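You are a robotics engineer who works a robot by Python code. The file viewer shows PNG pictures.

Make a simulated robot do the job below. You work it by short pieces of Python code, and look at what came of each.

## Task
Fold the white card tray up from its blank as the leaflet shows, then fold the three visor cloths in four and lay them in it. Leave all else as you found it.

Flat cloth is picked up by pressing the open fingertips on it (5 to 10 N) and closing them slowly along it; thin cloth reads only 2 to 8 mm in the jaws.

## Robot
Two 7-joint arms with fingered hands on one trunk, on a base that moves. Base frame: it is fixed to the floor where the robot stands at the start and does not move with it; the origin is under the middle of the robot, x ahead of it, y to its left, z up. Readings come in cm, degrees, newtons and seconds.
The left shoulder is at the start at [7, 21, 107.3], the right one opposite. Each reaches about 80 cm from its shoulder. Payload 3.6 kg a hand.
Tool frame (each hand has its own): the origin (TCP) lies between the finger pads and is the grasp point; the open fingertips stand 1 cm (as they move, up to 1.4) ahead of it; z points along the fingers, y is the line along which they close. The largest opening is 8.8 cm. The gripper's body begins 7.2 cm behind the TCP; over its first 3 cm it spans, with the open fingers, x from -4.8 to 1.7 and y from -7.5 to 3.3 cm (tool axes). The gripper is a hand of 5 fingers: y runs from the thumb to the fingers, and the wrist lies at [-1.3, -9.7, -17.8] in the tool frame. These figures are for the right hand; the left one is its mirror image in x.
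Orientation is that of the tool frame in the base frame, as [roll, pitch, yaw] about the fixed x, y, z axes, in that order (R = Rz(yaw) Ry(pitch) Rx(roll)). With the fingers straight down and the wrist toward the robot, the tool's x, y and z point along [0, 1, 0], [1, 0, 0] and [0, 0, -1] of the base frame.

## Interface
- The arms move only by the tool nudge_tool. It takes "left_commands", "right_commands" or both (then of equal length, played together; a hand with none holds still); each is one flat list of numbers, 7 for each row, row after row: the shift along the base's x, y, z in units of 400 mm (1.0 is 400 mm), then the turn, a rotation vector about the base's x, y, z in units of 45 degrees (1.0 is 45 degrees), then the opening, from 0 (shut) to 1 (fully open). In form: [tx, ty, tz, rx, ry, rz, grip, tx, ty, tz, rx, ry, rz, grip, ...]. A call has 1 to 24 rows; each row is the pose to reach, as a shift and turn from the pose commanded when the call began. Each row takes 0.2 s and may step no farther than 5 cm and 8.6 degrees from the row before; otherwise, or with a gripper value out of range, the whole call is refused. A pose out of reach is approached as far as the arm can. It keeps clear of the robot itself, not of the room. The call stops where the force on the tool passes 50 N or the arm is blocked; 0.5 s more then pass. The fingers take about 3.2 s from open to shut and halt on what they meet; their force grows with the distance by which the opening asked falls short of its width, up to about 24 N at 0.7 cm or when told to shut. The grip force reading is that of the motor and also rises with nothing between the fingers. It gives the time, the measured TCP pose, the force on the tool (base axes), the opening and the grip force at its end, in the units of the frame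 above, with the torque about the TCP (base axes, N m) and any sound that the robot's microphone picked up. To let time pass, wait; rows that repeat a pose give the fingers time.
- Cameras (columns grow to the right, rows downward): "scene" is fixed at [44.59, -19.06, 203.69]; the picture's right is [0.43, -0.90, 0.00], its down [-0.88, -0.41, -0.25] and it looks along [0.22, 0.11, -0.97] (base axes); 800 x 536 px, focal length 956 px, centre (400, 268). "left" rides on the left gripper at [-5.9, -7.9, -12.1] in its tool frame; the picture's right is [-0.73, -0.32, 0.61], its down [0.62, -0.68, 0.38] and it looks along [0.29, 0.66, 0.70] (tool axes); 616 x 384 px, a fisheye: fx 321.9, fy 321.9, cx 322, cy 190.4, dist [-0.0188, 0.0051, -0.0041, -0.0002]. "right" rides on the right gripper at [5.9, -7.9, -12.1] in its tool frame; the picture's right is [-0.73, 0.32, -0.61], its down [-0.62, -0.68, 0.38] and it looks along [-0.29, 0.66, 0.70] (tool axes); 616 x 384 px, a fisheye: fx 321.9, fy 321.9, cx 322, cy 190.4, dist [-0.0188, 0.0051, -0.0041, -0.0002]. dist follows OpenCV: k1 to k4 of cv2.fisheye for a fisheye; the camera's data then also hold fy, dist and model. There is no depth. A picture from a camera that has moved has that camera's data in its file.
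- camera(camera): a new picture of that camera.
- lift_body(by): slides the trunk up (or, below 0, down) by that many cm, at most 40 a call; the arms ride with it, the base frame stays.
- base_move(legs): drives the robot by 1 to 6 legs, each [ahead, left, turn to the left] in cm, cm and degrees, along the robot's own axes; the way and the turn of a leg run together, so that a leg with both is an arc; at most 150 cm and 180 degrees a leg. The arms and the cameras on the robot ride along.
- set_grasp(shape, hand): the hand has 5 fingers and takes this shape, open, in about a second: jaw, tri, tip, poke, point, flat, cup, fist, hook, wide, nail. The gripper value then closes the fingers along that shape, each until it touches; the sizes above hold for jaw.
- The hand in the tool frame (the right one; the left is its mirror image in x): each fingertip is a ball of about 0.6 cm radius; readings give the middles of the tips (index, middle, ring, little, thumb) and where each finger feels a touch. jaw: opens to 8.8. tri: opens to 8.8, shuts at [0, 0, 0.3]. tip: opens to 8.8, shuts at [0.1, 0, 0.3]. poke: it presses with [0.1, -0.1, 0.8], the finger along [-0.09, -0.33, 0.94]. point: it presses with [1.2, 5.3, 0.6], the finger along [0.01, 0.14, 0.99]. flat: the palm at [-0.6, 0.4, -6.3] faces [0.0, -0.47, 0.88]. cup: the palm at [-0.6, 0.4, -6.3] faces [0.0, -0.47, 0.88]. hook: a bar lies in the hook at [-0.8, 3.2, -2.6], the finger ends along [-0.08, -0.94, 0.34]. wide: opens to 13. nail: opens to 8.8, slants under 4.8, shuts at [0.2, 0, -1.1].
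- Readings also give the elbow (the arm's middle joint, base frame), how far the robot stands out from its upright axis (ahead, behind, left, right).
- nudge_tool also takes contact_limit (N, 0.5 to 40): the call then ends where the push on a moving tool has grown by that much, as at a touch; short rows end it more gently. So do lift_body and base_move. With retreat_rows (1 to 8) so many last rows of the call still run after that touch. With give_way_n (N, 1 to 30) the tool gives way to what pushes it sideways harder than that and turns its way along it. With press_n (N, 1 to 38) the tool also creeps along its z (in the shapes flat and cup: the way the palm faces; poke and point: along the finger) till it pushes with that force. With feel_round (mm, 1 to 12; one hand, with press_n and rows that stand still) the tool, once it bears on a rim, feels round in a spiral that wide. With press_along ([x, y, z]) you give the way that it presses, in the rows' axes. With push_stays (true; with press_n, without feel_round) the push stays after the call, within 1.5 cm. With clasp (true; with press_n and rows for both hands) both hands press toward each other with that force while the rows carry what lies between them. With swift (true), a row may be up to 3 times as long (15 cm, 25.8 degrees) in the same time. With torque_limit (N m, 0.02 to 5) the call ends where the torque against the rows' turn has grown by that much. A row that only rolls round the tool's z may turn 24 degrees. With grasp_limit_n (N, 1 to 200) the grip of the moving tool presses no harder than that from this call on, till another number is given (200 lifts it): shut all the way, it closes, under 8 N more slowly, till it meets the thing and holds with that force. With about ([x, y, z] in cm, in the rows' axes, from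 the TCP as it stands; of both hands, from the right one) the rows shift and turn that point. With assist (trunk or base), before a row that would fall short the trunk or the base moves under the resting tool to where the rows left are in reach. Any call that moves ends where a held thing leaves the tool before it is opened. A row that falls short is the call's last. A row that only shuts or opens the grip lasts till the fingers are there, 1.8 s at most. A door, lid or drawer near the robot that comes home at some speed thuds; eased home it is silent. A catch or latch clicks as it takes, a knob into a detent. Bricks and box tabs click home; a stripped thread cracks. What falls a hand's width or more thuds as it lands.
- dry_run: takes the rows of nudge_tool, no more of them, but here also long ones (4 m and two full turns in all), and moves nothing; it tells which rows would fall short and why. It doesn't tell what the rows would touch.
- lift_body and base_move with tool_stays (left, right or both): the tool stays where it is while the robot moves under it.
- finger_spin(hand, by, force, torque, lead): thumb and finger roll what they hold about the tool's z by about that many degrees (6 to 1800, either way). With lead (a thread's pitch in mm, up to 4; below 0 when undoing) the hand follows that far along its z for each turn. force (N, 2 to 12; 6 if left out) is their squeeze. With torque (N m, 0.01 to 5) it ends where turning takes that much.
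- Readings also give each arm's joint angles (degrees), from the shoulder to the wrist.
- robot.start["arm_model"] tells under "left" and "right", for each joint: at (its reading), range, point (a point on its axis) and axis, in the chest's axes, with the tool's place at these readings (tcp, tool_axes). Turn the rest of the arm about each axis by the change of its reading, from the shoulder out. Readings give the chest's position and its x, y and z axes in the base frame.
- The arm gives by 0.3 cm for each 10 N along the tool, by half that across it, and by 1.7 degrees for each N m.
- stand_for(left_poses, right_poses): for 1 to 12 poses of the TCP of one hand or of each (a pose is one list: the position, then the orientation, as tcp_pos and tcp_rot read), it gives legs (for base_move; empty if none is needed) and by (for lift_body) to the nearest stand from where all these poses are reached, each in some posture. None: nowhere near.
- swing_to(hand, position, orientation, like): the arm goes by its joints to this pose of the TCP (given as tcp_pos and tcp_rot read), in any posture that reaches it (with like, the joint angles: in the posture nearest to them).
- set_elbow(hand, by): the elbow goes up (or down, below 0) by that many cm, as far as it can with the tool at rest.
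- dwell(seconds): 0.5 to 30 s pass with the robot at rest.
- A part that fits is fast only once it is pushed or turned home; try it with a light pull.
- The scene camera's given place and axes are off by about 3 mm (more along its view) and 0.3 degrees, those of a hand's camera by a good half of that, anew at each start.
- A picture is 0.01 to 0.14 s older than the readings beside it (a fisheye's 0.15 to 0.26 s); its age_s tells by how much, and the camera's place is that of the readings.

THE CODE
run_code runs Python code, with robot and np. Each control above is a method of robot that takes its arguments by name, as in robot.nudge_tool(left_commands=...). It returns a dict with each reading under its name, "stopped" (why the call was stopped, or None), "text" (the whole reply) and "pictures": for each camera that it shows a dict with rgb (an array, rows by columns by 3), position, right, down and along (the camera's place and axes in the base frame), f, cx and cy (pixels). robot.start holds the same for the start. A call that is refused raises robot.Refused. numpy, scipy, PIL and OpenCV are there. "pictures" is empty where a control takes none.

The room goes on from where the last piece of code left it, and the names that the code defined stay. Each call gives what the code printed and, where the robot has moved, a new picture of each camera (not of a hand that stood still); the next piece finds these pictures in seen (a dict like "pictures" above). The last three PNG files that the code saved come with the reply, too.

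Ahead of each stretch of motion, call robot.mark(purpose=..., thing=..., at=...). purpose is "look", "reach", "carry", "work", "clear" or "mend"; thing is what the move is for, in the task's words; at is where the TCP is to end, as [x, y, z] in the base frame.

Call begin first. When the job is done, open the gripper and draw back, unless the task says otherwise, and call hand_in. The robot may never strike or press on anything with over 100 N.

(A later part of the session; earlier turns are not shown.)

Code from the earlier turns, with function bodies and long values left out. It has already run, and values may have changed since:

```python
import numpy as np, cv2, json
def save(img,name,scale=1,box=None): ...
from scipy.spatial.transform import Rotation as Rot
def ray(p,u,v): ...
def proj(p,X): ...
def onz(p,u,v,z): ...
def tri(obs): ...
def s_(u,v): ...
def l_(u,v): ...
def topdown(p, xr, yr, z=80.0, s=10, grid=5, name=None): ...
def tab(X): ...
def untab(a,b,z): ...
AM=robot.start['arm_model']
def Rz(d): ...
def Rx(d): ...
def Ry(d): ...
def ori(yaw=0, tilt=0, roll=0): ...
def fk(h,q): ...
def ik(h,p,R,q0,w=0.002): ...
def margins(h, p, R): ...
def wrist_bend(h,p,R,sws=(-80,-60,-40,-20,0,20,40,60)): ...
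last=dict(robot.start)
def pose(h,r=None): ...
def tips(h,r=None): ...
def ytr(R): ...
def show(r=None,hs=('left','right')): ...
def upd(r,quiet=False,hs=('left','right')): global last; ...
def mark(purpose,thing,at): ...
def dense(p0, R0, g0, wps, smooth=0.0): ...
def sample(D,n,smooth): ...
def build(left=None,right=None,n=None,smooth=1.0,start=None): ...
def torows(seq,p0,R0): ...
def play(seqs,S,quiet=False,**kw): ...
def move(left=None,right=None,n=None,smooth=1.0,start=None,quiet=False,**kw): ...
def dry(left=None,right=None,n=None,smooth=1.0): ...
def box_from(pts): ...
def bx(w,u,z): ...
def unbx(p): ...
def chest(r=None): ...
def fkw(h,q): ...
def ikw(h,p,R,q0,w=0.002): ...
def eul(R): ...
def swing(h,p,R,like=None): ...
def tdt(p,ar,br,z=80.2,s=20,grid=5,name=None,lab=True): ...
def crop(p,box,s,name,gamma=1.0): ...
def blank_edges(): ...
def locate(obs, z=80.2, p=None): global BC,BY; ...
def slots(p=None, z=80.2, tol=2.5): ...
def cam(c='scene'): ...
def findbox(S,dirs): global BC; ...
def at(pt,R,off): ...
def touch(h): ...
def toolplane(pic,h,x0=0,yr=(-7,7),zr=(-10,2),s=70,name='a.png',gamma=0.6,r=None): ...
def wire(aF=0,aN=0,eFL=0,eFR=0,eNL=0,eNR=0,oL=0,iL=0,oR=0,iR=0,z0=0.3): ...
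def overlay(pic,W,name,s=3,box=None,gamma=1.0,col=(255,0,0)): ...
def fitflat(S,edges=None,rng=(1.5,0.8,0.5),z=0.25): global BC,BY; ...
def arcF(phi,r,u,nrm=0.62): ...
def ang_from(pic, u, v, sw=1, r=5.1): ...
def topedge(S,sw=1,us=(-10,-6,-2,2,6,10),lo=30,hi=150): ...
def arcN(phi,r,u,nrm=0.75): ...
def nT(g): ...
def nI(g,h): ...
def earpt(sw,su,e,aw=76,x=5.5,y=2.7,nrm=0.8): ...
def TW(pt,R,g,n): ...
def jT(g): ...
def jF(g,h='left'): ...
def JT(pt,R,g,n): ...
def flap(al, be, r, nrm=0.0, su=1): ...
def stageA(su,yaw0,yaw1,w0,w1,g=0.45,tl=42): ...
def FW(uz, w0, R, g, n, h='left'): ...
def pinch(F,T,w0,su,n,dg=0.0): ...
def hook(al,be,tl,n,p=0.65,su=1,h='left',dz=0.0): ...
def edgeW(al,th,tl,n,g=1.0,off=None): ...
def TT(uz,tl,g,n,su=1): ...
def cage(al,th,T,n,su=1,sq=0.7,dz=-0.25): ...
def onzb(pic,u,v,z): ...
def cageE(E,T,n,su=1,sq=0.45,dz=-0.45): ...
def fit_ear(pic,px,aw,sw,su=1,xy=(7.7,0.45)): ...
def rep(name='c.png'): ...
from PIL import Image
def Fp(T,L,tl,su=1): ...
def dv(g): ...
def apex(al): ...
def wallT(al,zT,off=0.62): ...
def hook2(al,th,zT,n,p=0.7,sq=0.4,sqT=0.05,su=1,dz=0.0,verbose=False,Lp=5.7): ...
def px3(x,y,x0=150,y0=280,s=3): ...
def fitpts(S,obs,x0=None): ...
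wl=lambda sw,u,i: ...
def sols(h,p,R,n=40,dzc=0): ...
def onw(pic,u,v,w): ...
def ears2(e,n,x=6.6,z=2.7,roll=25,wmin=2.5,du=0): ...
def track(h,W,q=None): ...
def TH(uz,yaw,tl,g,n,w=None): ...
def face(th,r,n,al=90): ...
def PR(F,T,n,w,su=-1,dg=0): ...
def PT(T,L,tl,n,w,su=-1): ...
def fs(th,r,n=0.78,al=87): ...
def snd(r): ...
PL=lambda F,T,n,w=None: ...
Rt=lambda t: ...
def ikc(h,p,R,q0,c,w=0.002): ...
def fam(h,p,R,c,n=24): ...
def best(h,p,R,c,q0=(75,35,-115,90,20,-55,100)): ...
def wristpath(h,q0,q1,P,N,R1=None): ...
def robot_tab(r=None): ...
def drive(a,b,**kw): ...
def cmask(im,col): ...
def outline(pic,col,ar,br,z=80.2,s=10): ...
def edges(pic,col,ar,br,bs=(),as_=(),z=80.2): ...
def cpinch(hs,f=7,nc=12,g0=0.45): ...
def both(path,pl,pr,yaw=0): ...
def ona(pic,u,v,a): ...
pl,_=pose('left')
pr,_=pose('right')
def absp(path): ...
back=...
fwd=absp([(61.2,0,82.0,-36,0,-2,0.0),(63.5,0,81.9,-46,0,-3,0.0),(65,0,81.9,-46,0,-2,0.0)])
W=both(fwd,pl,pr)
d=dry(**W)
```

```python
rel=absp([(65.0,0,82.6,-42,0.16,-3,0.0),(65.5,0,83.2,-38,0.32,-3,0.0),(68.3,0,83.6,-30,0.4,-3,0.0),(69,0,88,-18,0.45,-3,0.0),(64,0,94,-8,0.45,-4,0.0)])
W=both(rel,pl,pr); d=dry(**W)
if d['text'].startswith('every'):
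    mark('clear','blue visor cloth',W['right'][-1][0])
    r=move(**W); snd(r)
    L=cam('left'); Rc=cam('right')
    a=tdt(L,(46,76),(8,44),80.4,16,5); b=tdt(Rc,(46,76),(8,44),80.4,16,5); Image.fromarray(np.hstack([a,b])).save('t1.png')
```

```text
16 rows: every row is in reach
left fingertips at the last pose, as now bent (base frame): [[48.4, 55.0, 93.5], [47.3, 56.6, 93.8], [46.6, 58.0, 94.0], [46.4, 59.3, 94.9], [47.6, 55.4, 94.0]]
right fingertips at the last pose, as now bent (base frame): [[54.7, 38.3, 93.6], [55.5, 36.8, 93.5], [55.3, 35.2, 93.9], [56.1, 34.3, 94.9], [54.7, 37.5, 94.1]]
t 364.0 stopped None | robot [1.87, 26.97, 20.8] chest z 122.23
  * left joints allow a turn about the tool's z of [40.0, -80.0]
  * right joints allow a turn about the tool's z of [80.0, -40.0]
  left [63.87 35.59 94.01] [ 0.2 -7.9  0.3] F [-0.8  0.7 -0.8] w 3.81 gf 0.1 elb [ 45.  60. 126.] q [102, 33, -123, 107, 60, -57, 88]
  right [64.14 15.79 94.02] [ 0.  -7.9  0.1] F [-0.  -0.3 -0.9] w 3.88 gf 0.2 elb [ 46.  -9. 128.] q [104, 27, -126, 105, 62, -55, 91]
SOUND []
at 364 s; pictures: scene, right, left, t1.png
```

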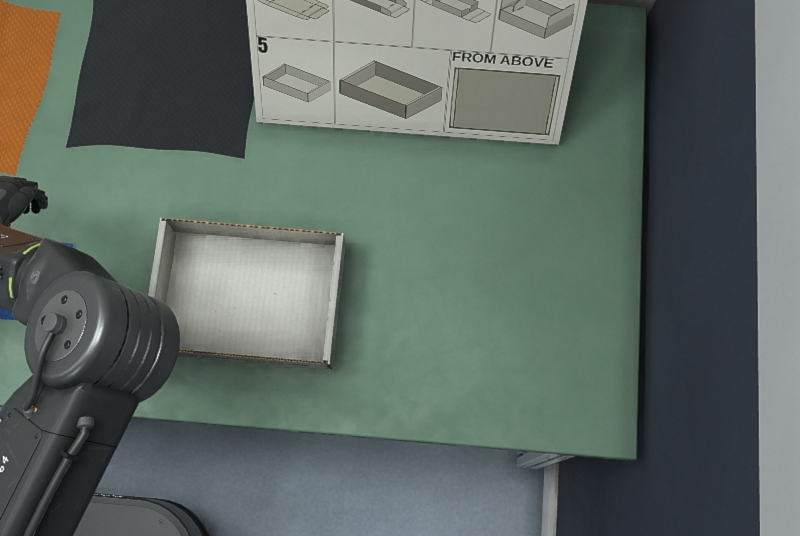

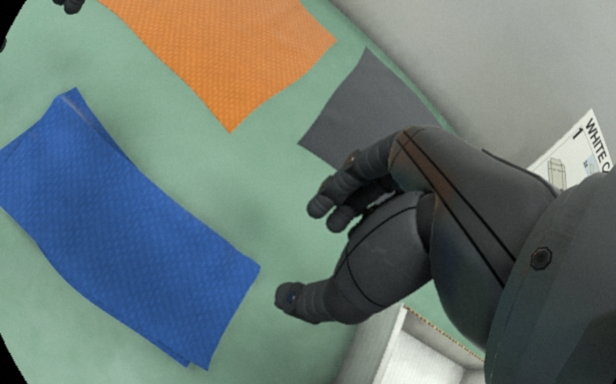

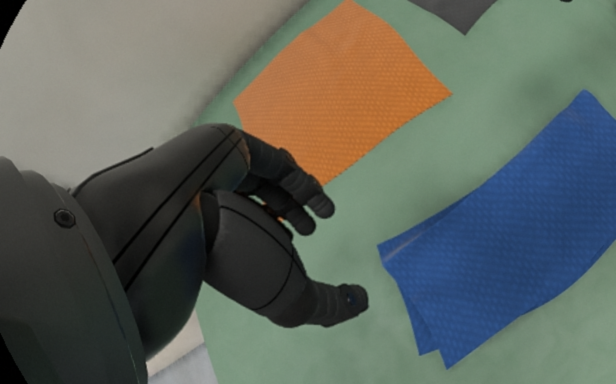

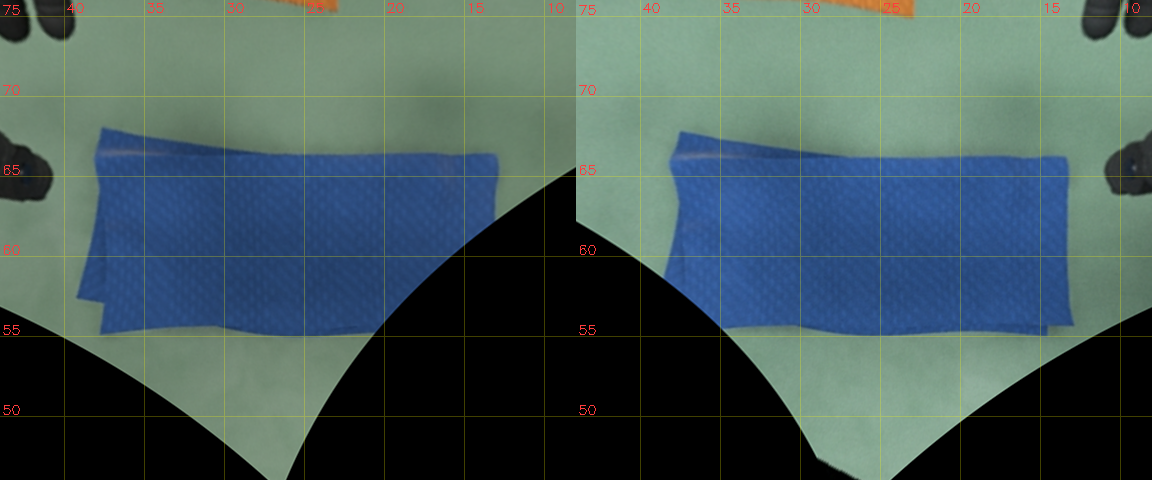

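```python
c,C=chest(); pl,Rl=pose('left'); pr,Rr=pose('right')
tR=np.array([60.8,26.2,85.]); RR=ori(90)
qR,e=best('right',tR,RR,c,q0=(80,26,-116,79,-44,34,104)); print(qR,e)
for p_,R_ in (((60.8,26.2,81),RR),((60.8,22,95),ori(90,5)),((60.8,0,91),ori(90,25)),((60.8,-14,82.5),ori(90,30))): print(best('right',p_,R_,c,q0=qR))
wr_=wristpath('right',last['right_joint angles'],qR,[pr,[62,22,92],tR],14,RR)
for w in wr_[1::3]: print('R',w[0].round(1),ytr(w[1]),w[2].round(0),w[3][3].round(0))
WR=[(w[0],w[1],0.45,-1) for w in wr_]+[(np.array([60.8,26.2,82.0]),RR,0.45,-3)]
WL=[(np.array([57,46,96.]),ori(-10,0),0.45,-8),(np.array([57,46,96.]),ori(-10,0),0.45,-9)]
d=dry(left=WL,right=WR)
```

```text
[86, 18, -122, 79, -50, 28, 123] 0.0
([80, 16, -121, 73, -50, 28, 119], 0.0)
([96, 31, -118, 92, -47, 34, 122], 0.0)
([85, 54, -122, 72, -7, 62, 63], 0.0)
([68, 52, -118, 43, 0, 80, 47], 4.7)
R [63.5 17.7 93.4] [11.7 -0.6  6.9] [ 103.   31. -128.  110.   46.  -43.   96.] [ 45. -10. 127.]
R [62.5 20.7 92.4] [28.3  8.8 13.4] [ 100.   34. -130.  109.   22.  -25.  102.] [ 45. -12. 125.]
R [61.7 22.9 90.5] [47.6 14.2 12.4] [  95.   32. -130.  102.   -2.   -7.  109.] [ 45. -11. 123.]
R [61.3 24.6 87.7] [69.8 11.5  5.8] [  90.   27. -127.   90.  -26.   10.  116.] [ 47.  -8. 121.]
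R [60.8 26.2 85. ] [90. -0.  0.] [  86.   18. -122.   79.  -50.   28.  123.] [ 48.  -4. 119.]
17 rows: every row is in reach
left fingertips at the last pose, as now bent (base frame): [[39.8, 63.0, 95.7], [39.4, 64.5, 95.6], [39.3, 65.8, 96.0], [39.2, 67.1, 97.0], [34.6, 62.6, 95.7]]
right fingertips at the last pose, as now bent (base frame): [[46.2, 48.2, 81.6], [47.5, 48.7, 81.7], [48.8, 49.2, 82.0], [50.0, 49.8, 83.0], [48.5, 43.5, 81.7]]
at 364 s; pictures: scene
```

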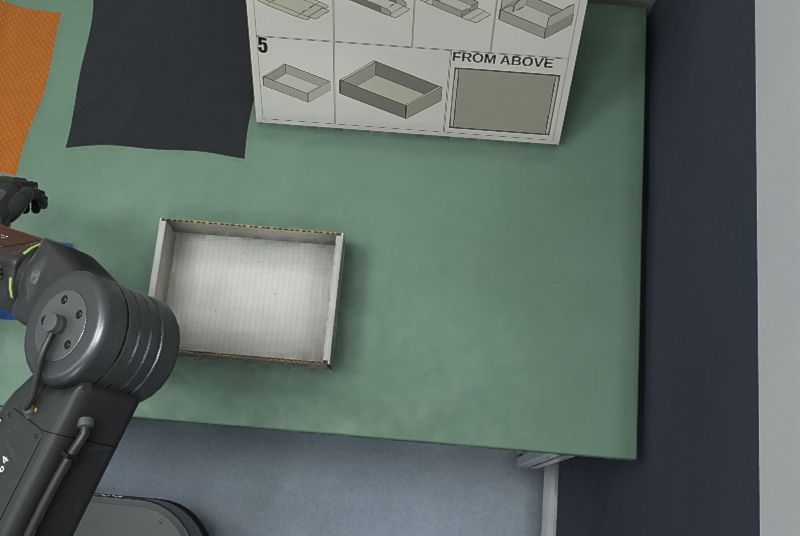

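```python
import inspect
show()
print(robot_tab(), chest())
print(len(WL),len(WR))
print(WR[-1]); print(WL[-1])
p=cam('scene')
from PIL import Image
Image.fromarray(p['rgb']).resize((1200,804)).save('s.png')
```

```text
t 364.0 stopped None | robot [1.87, 26.97, 20.8] chest z 122.23
  * left joints allow a turn about the tool's z of [40.0, -80.0]
  * right joints allow a turn about the tool's z of [80.0, -40.0]
  left [63.87 35.59 94.01] [ 0.2 -7.9  0.3] F [-0.8  0.7 -0.8] w 3.81 gf 0.1 elb [ 45.  60. 126.] q [102, 33, -123, 107, 60, -57, 88]
  right [64.14 15.79 94.02] [ 0.  -7.9  0.1] F [-0.  -0.3 -0.9] w 3.88 gf 0.2 elb [ 46.  -9. 128.] q [104, 27, -126, 105, 62, -55, 91]
(array([11.23960059, 24.5875818 ]), 0.1999999999999993) (array([ 11.48642894,  24.42002355, 122.23      ]), array([[ 9.99976748e-01, -4.85175699e-04,  3.35917870e-03],
       [ 3.91569745e-04,  1.00001193e+00,  1.26168286e-04],
       [-3.30000000e-03, -2.00000000e-04,  1.00000000e+00]]))
2 15
(array([60.8, 26.2, 82. ]), array([[-1.00000000e+00,  2.22044605e-16,  0.00000000e+00],
       [ 2.22044605e-16,  1.00000000e+00,  0.00000000e+00],
       [ 0.00000000e+00,  0.00000000e+00, -1.00000000e+00]]), 0.45, -3)
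(array([57., 46., 96.]), array([[ 0.17364818,  0.98480775,  0.        ],
       [ 0.98480775, -0.17364818,  0.        ],
       [ 0.        ,  0.        , -1.        ]]), 0.45, -9)
at 364 s; pictures: s.png
```

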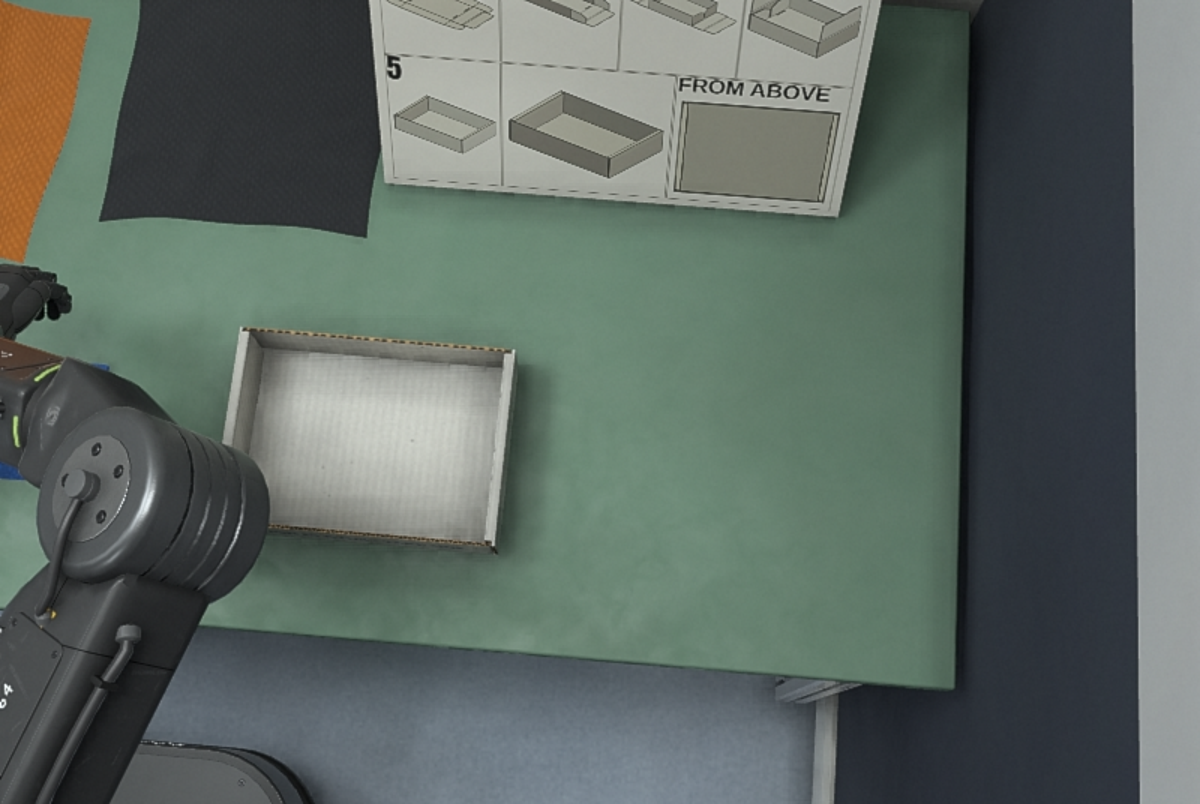

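```python
pL=cam('left'); pR=cam('right')
Image.fromarray(np.vstack([pL['rgb'],pR['rgb']])).resize((924,1152)).save('h.png')
a=tdt(pL,(48,75),(8,44),s=22); b=tdt(pR,(48,75),(8,44),s=22)
Image.fromarray(np.vstack([a,b])).save('m.png')
for w in WR: print(np.round(w[0],1), np.round(Rot.from_matrix(w[1]).as_euler('xyz',degrees=True)),w[2],w[3])
print(WL)
```

```text
[63.8 16.8 93.7] [-176.   -4.   96.] 0.45 -1
[63.5 17.7 93.4] [-179.   -7.  102.] 0.45 -1
[63.1 18.7 93.1] [177. -10. 108.] 0.45 -1
[62.8 19.7 92.7] [174. -12. 114.] 0.45 -1
[62.5 20.7 92.4] [171. -13. 120.] 0.45 -1
[62.1 21.6 92.1] [168. -14. 127.] 0.45 -1
[61.9 22.4 91.4] [166. -13. 134.] 0.45 -1
[61.7 22.9 90.5] [166. -12. 141.] 0.45 -1
[61.6 23.5 89.6] [165. -10. 147.] 0.45 -1
[61.4 24.  88.7] [166.  -8. 154.] 0.45 -1
[61.3 24.6 87.7] [168.  -6. 161.] 0.45 -1
[61.1 25.1 86.8] [171.  -4. 168.] 0.45 -1
[61.  25.7 85.9] [175.  -2. 174.] 0.45 -1
[60.8 26.2 85. ] [180.   0. 180.] 0.45 -1
[60.8 26.2 82. ] [180.   0. 180.] 0.45 -3
[(array([57., 46., 96.]), array([[ 0.17364818,  0.98480775,  0.        ],
       [ 0.98480775, -0.17364818,  0.        ],
       [ 0.        ,  0.        , -1.        ]]), 0.45, -8), (array([57., 46., 96.]), array([[ 0.17364818,  0.98480775,  0.        ],
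       [ 0.98480775, -0.17364818,  0.        ],
       [ 0.        ,  0.        , -1.        ]]), 0.45, -9)]
at 364 s; pictures: h.png, m.png
```

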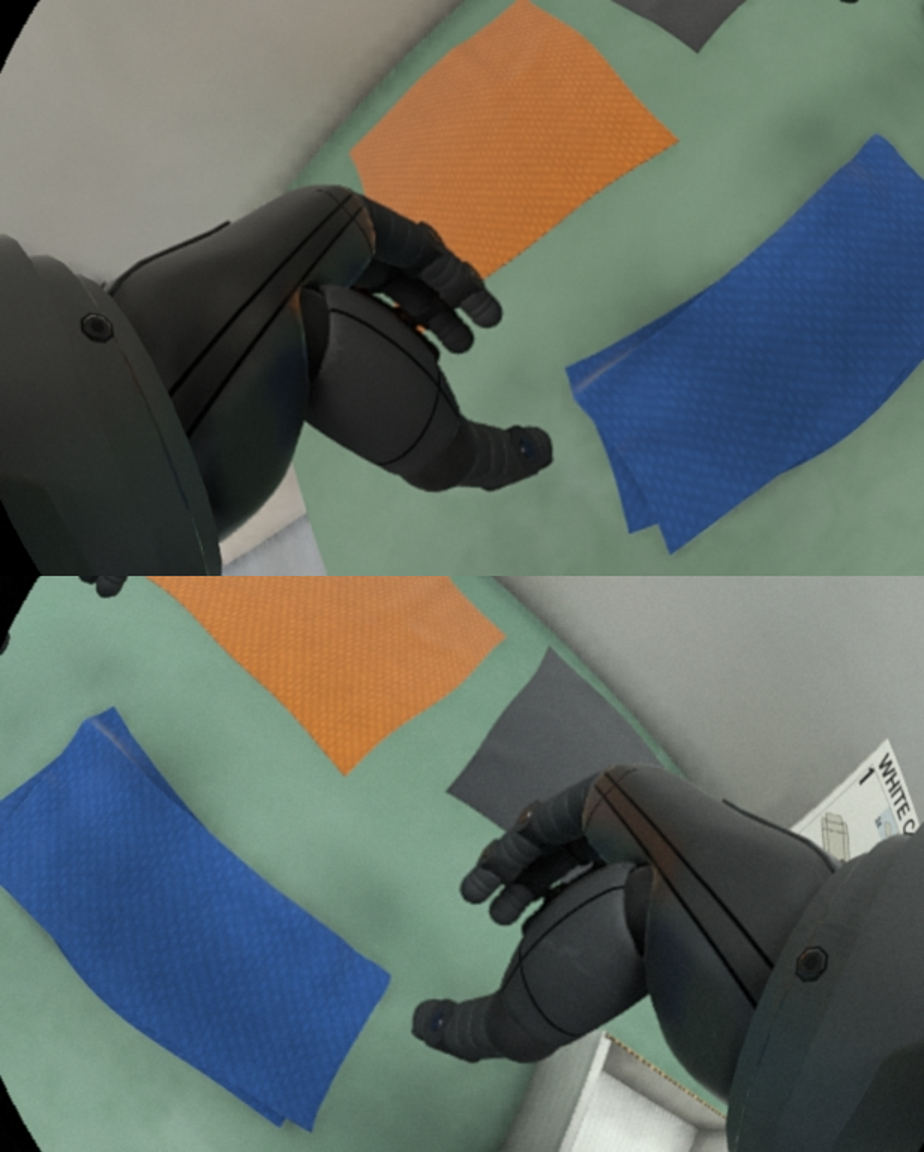

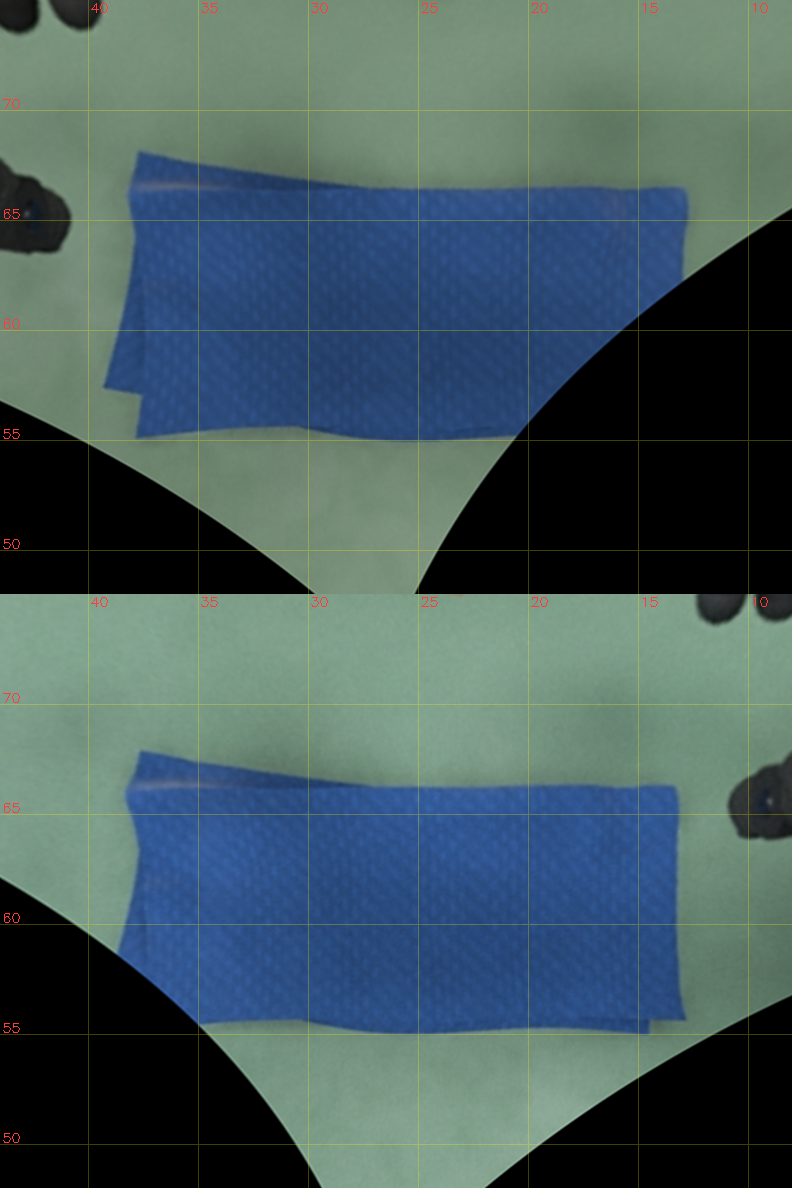

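```python
mark('reach','blue visor cloth',(60.8,26.2,81.2))
r=move(left=WL,right=WR)
touch('right'); print(np.round(tips('right'),2).tolist())
pR=cam('right'); pL=cam('left')
Image.fromarray(np.vstack([pL['rgb'],pR['rgb']])).resize((924,1152)).save('h.png')
```

```text
t 368.8 stopped None | robot [1.87, 26.97, 20.8] chest z 122.26
  * left joints allow a turn about the tool's z of [30.0, -120.0]
  * right joints allow a turn about the tool's z of [170.0, -60.0]
  left [56.97 45.99 95.98] [-9.9  0.  -0.2] F [-0.3  0.1 -0.8] w 3.81 gf 0.1 elb [ 33.  72. 124.] q [104, 65, -124, 130, 42, -53, 74]
  right [60.76 26.31 81.99] [89.9  0.  -0.2] F [-0.2 -0.2  0.4] w 3.88 gf 0.0 elb [ 49.   1. 121.] q [92, 7, -142, 76, -2, 20, 88]
  no touch
[[60.28, 28.85, 81.54], [61.69, 28.93, 81.68], [63.07, 28.86, 81.93], [64.36, 29.03, 83.0], [60.72, 23.7, 81.67]]
at 369 s; pictures: scene, right, left, h.png
```

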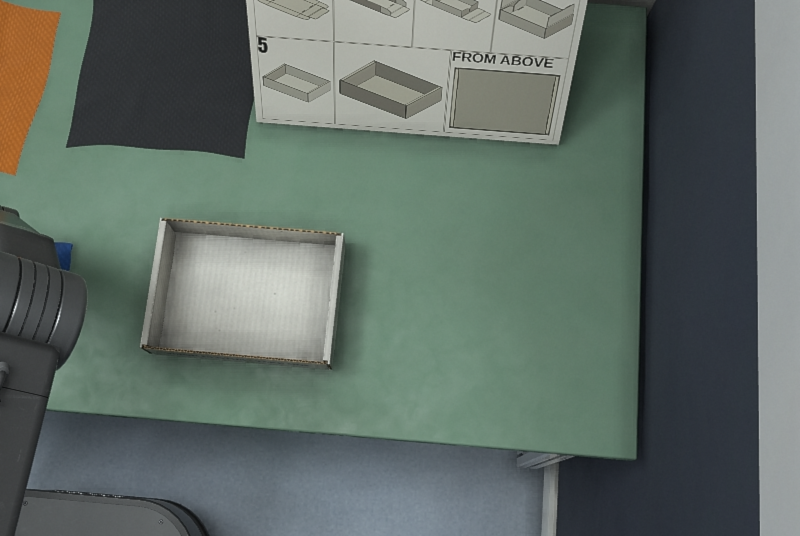

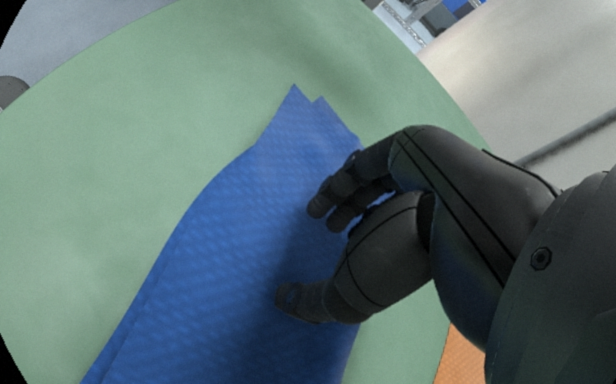

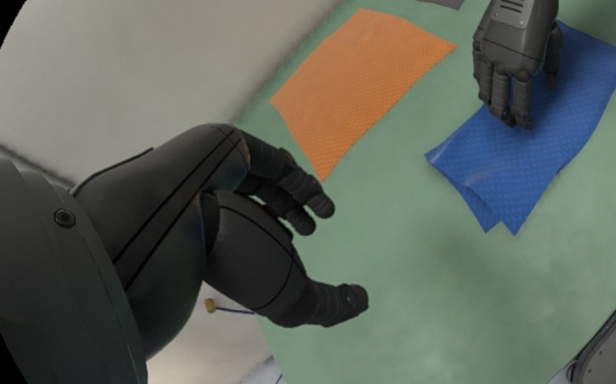

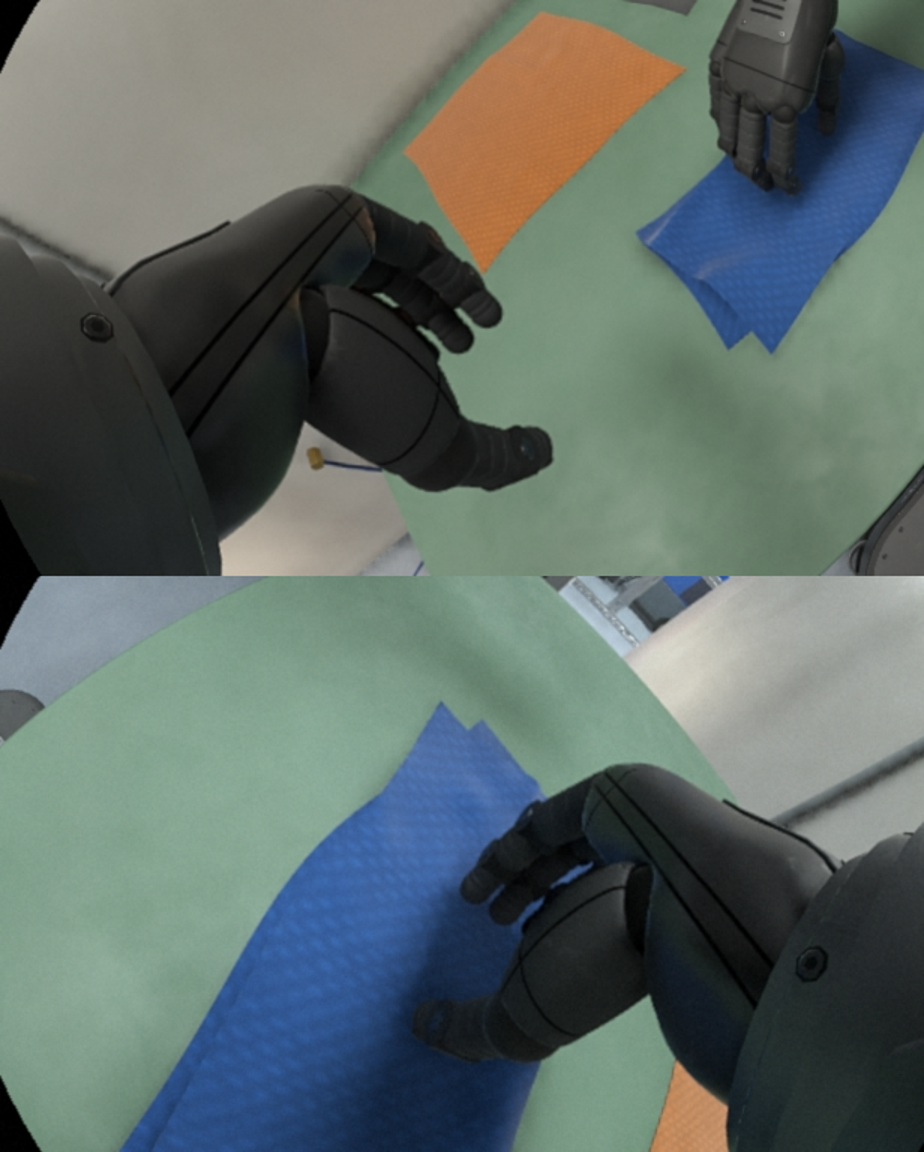

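```python
mark('work','blue visor cloth',(60.8,26.2,81.0))
r=cpinch(('right',),f=9)
pR=cam('right'); pL=cam('left')
Image.fromarray(np.vstack([pL['rgb'],pR['rgb']])).resize((924,1152)).save('h.png')
```

```text
t 373.6 stopped None | robot [1.87, 26.97, 20.8] chest z 122.26
  * left_mean force [-0.47, 0.21, -0.84]
  * right_mean force [-0.79, -0.1, 7.25]
  * right joints allow a turn about the tool's z of [170.0, -60.0]
  right [60.72 26.35 81.  ] [89.8  0.2 -0.2] F [-1.8 -0.7  9.5] w 0.81 gf 23.9 elb [ 49.   1. 120.] q [90, 7, -142, 74, -3, 20, 87]
  no touch
  right [[60.43, 27.39, 80.65], [61.62, 27.5, 80.64], [63.16, 27.04, 80.97], [64.28, 27.12, 82.11], [61.06, 26.35, 81.07]]
at 374 s; pictures: scene, right, h.png
```

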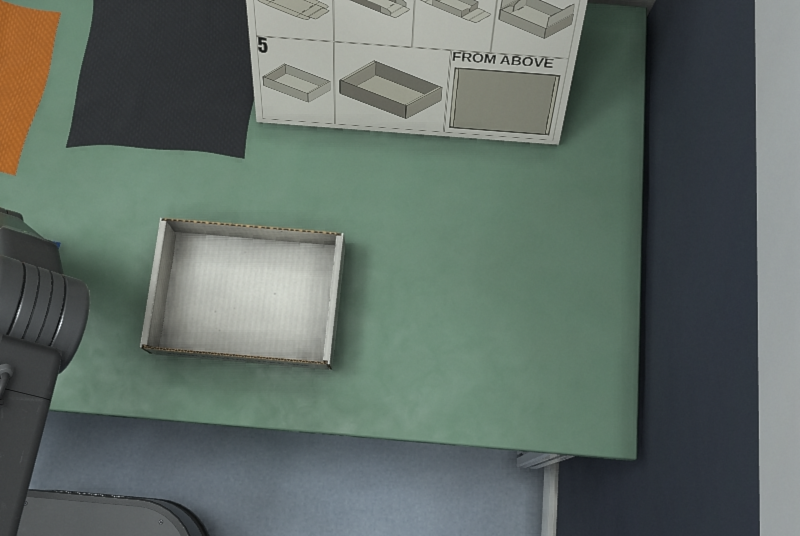

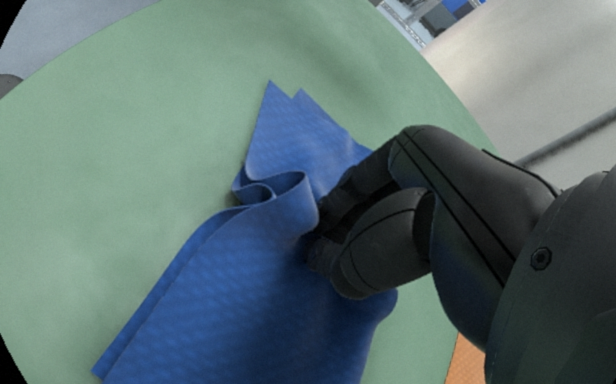

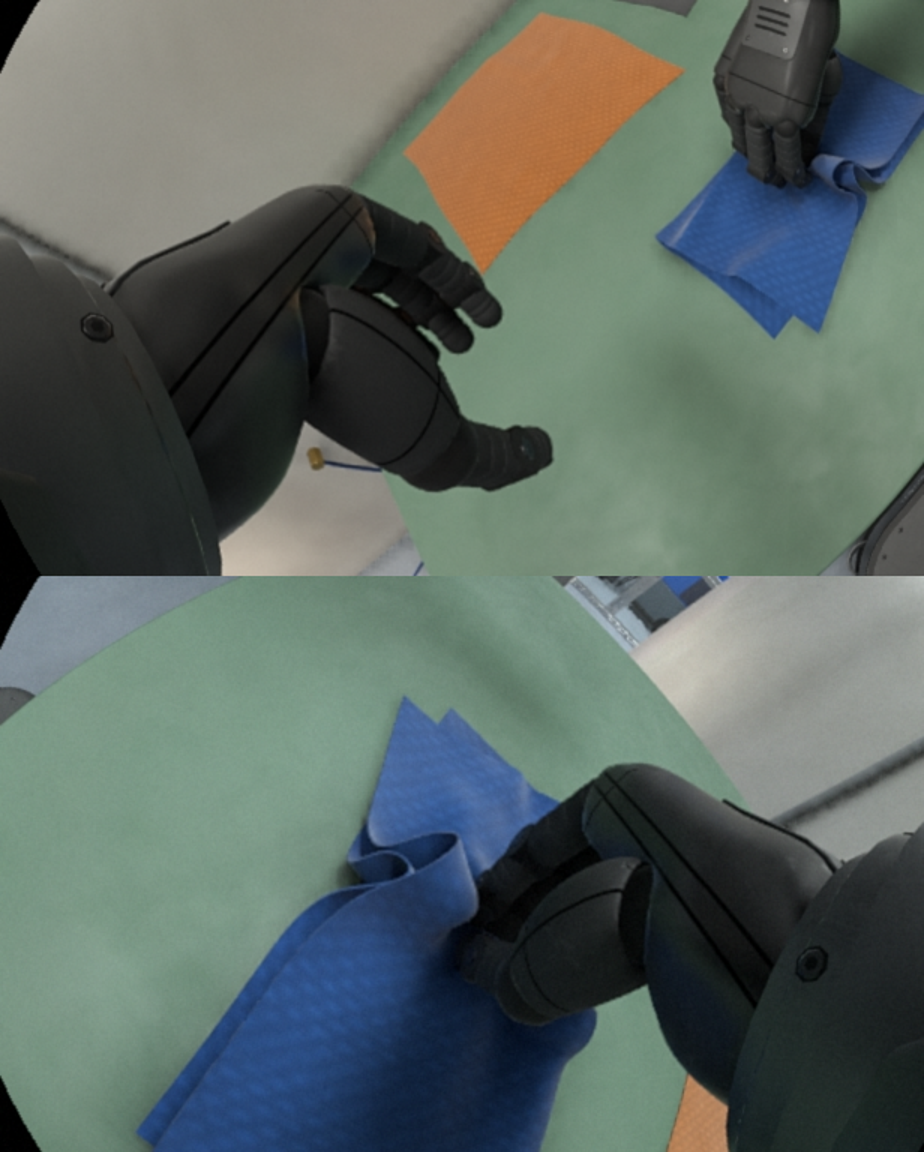

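```python
mark('work','blue visor cloth',(60.8,24,95))
r=move(right=[(np.array([60.8,26.3,86.0]),ori(90,0),0.0,-5)])
pR=cam('right'); pL=cam('left')
Image.fromarray(np.vstack([pL['rgb'],pR['rgb']])).resize((924,1152)).save('h.png')
```

```text
t 375.2 stopped None | robot [1.87, 26.97, 20.8] chest z 122.3
  * right joints allow a turn about the tool's z of [170.0, -60.0]
  right [60.78 26.2  85.67] [90.3 -0.2  0.2] F [-0.5 -0.1  0.3] w 0.47 gf 24.2 elb [ 49.  -0. 124.] q [97, 10, -140, 81, -11, 22, 97]
at 376 s; pictures: scene, right, h.png
```

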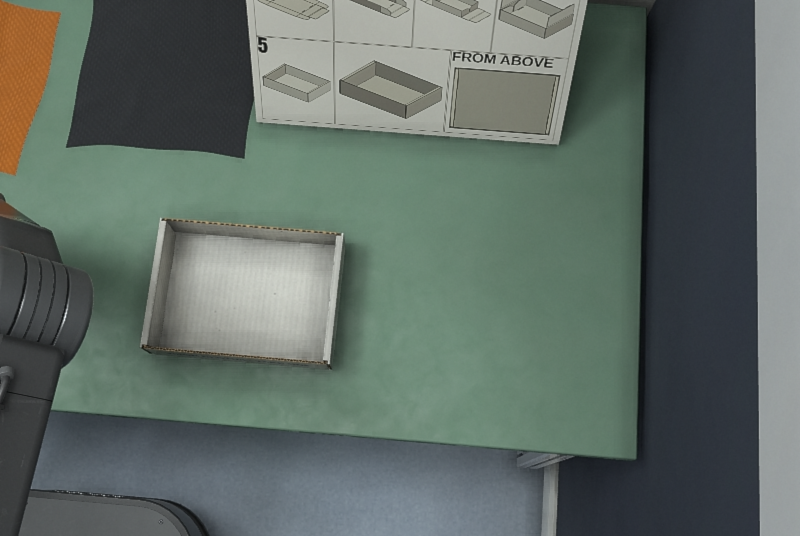

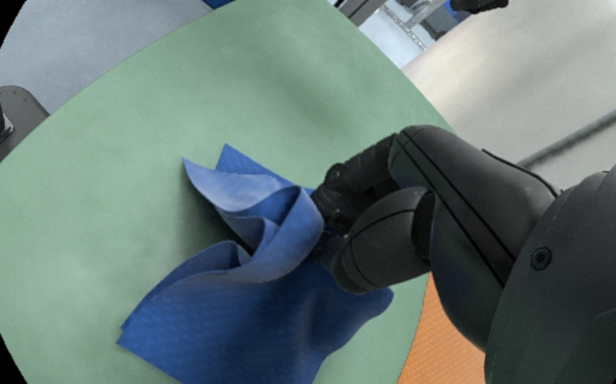

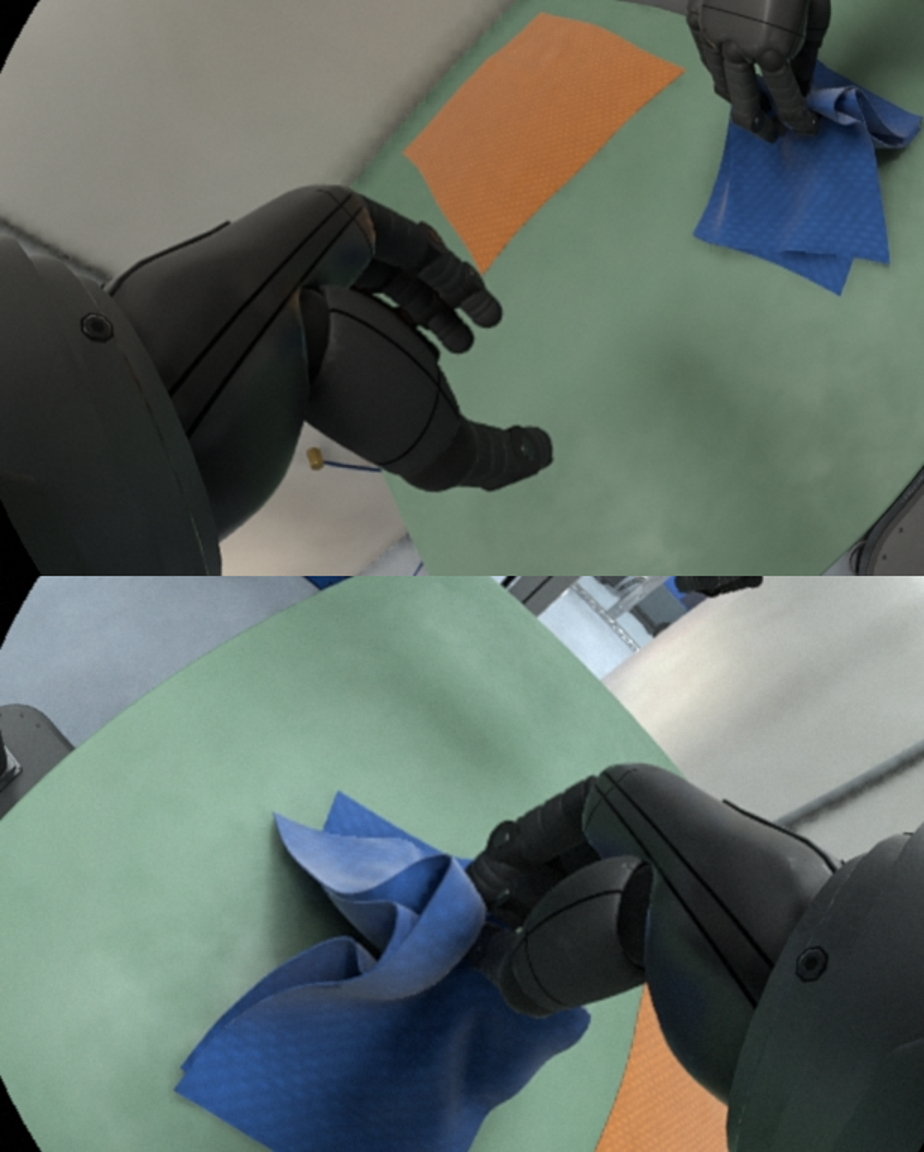

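```python
r=move(right=[(np.array([60.8,26.0,91.0]),ori(90,0),0.0,-4),(np.array([60.8,24.0,95.5]),ori(90,0),0.0,-4)])
pR=cam('right'); pL=cam('left')
Image.fromarray(np.vstack([pL['rgb'],pR['rgb']])).resize((924,1152)).save('h.png')
print(AM['right']['range'])
```

```text
t 377.8 stopped None | robot [1.87, 26.97, 20.8] chest z 122.31
  * right joints allow a turn about the tool's z of [20.0, -70.0]
  right [60.85 24.01 95.5 ] [89.9 -0.2 -0.2] F [-0.7  0.5 -1.1] w 0.34 gf 23.8 elb [ 47.  -4. 131.] q [111, 18, -138, 92, -20, 26, 109]
[[-66.0, 170.0], [-23.0, 147.0], [-147.0, 147.0], [2.0, 144.0], [-164.0, 164.0], [-81.0, 81.0], [-172.0, 172.0]]
at 378 s; pictures: scene, right, h.png
```

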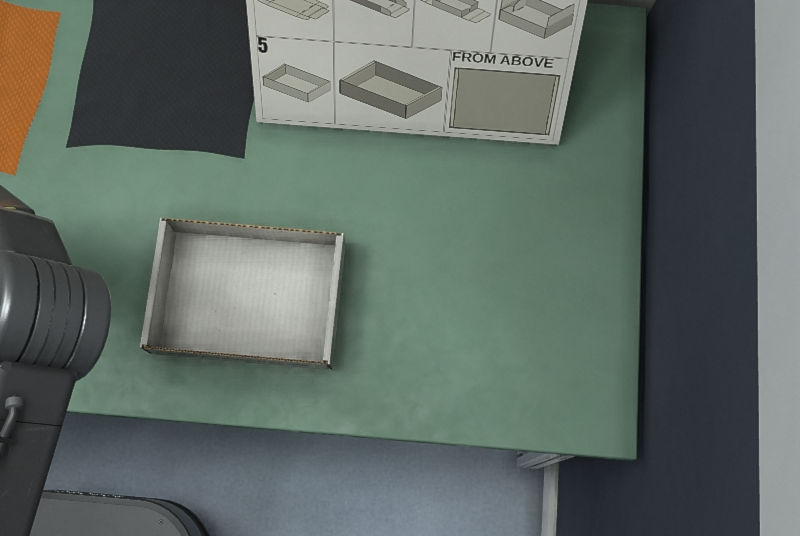

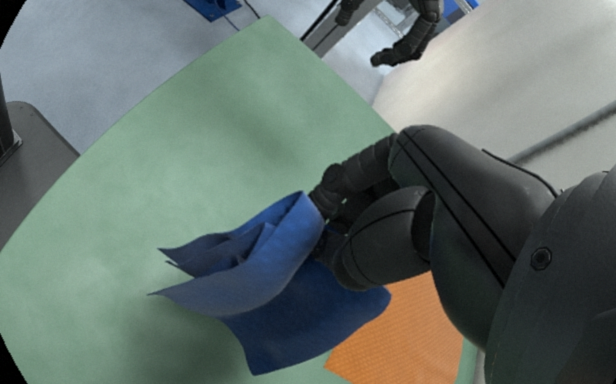

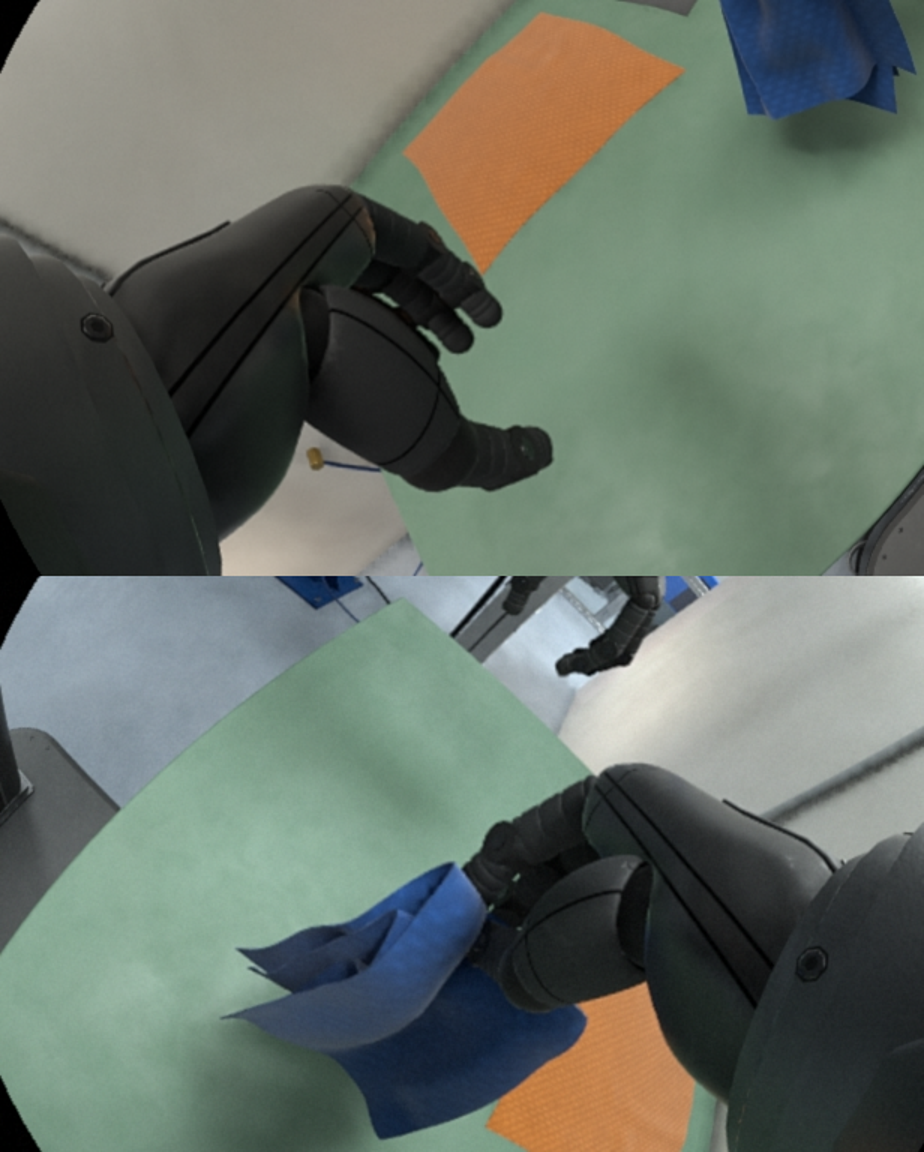

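```python
q0=(86,18,-122,79,-50,28,123)
for c in [(11.5,24.4,122.3),(11.5,15,122.3),(11.5,8,122.3),(18,8,122.3),(24,8,122.3),(24,5,122.3),(18,3,122.3),(24,0,122.3)]:
    print(c)
    for p,t in [((60.8,3,92),5),((60.8,-8,86),20),((60.8,-15,82.3),20),((60.8,-17,88),10)]:
        print('   ',p,t,best('right',p,ori(90,t),np.array(c),q0))
# hanging length
Image.fromarray(pR['rgb'][120:384,100:450]).resize((1400,1056),Image.BICUBIC).save('r.png')
Image.fromarray(pL['rgb'][0:130,440:616]).resize((1056,780),Image.BICUBIC).save('l.png')
```

```text
(11.5, 24.4, 122.3)
    (60.8, 3, 92) 5 ([90, 54, -115, 87, -42, 50, 96], 0.0)
    (60.8, -8, 86) 20 ([78, 51, -123, 53, -7, 73, 56], 0.0)
    (60.8, -15, 82.3) 20 ([71, 49, -126, 38, -1, 80, 47], 2.4)
    (60.8, -17, 88) 10 ([82, 53, -126, 43, -14, 80, 56], 0.1)
(11.5, 15, 122.3)
    (60.8, 3, 92) 5 ([91, 44, -116, 92, -45, 40, 108], 0.0)
    (60.8, -8, 86) 20 ([78, 51, -117, 70, -14, 57, 65], 0.0)
    (60.8, -15, 82.3) 20 ([73, 47, -122, 50, -4, 70, 53], 0.0)
    (60.8, -17, 88) 10 ([86, 56, -123, 67, -22, 63, 68], 0.0)
(11.5, 8, 122.3)
    (60.8, 3, 92) 5 ([92, 34, -117, 91, -47, 34, 117], 0.0)
    (60.8, -8, 86) 20 ([69, 49, -100, 77, -29, 50, 79], 0.0)
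    (60.8, -15, 82.3) 20 ([73, 47, -118, 63, -9, 58, 59], 0.0)
    (60.8, -17, 88) 10 ([79, 56, -109, 77, -34, 55, 81], 0.0)
(18, 8, 122.3)
    (60.8, 3, 92) 5 ([95, 40, -122, 108, -60, 26, 131], 0.0)
    (60.8, -8, 86) 20 ([69, 58, -104, 94, -32, 41, 80], 0.0)
    (60.8, -15, 82.3) 20 ([63, 60, -103, 82, -25, 51, 66], 0.0)
    (60.8, -17, 88) 10 ([82, 66, -115, 95, -38, 48, 84], 0.0)
(24, 8, 122.3)
    (60.8, 3, 92) 5 ([95, 45, -123, 121, -83, 22, 153], 0.0)
    (60.8, -8, 86) 20 ([68, 66, -108, 107, -35, 34, 80], 0.0)
    (60.8, -15, 82.3) 20 ([63, 68, -108, 95, -26, 44, 64], 0.0)
    (60.8, -17, 88) 10 ([85, 75, -120, 108, -44, 43, 86], 0.0)
(24, 5, 122.3)
    (60.8, 3, 92) 5 ([94, 39, -122, 120, -90, 22, 163], 0.1)
    (60.8, -8, 86) 20 ([68, 62, -108, 109, -39, 29, 85], 0.0)
    (60.8, -15, 82.3) 20 ([62, 66, -106, 98, -28, 39, 68], 0.0)
    (60.8, -17, 88) 10 ([85, 72, -120, 111, -46, 38, 91], 0.0)
(18, 3, 122.3)
    (60.8, 3, 92) 5 ([95, 31, -122, 105, -64, 22, 141], 0.0)
    (60.8, -8, 86) 20 ([68, 53, -103, 97, -36, 34, 87], 0.0)
    (60.8, -15, 82.3) 20 ([63, 57, -102, 87, -29, 44, 72], 0.0)
    (60.8, -17, 88) 10 ([82, 62, -115, 99, -42, 41, 91], 0.0)
(24, 0, 122.3)
    (60.8, 3, 92) 5 ([95, 29, -122, 117, 81, -19, -2], 0.0)
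    (60.8, -8, 86) 20 ([69, 55, -109, 111, -45, 23, 95], 0.0)
    (60.8, -15, 82.3) 20 ([61, 61, -105, 102, -34, 32, 76], 0.0)
    (60.8, -17, 88) 10 ([86, 65, -122, 114, -51, 30, 101], 0.0)
at 378 s; pictures: r.png, l.png
```

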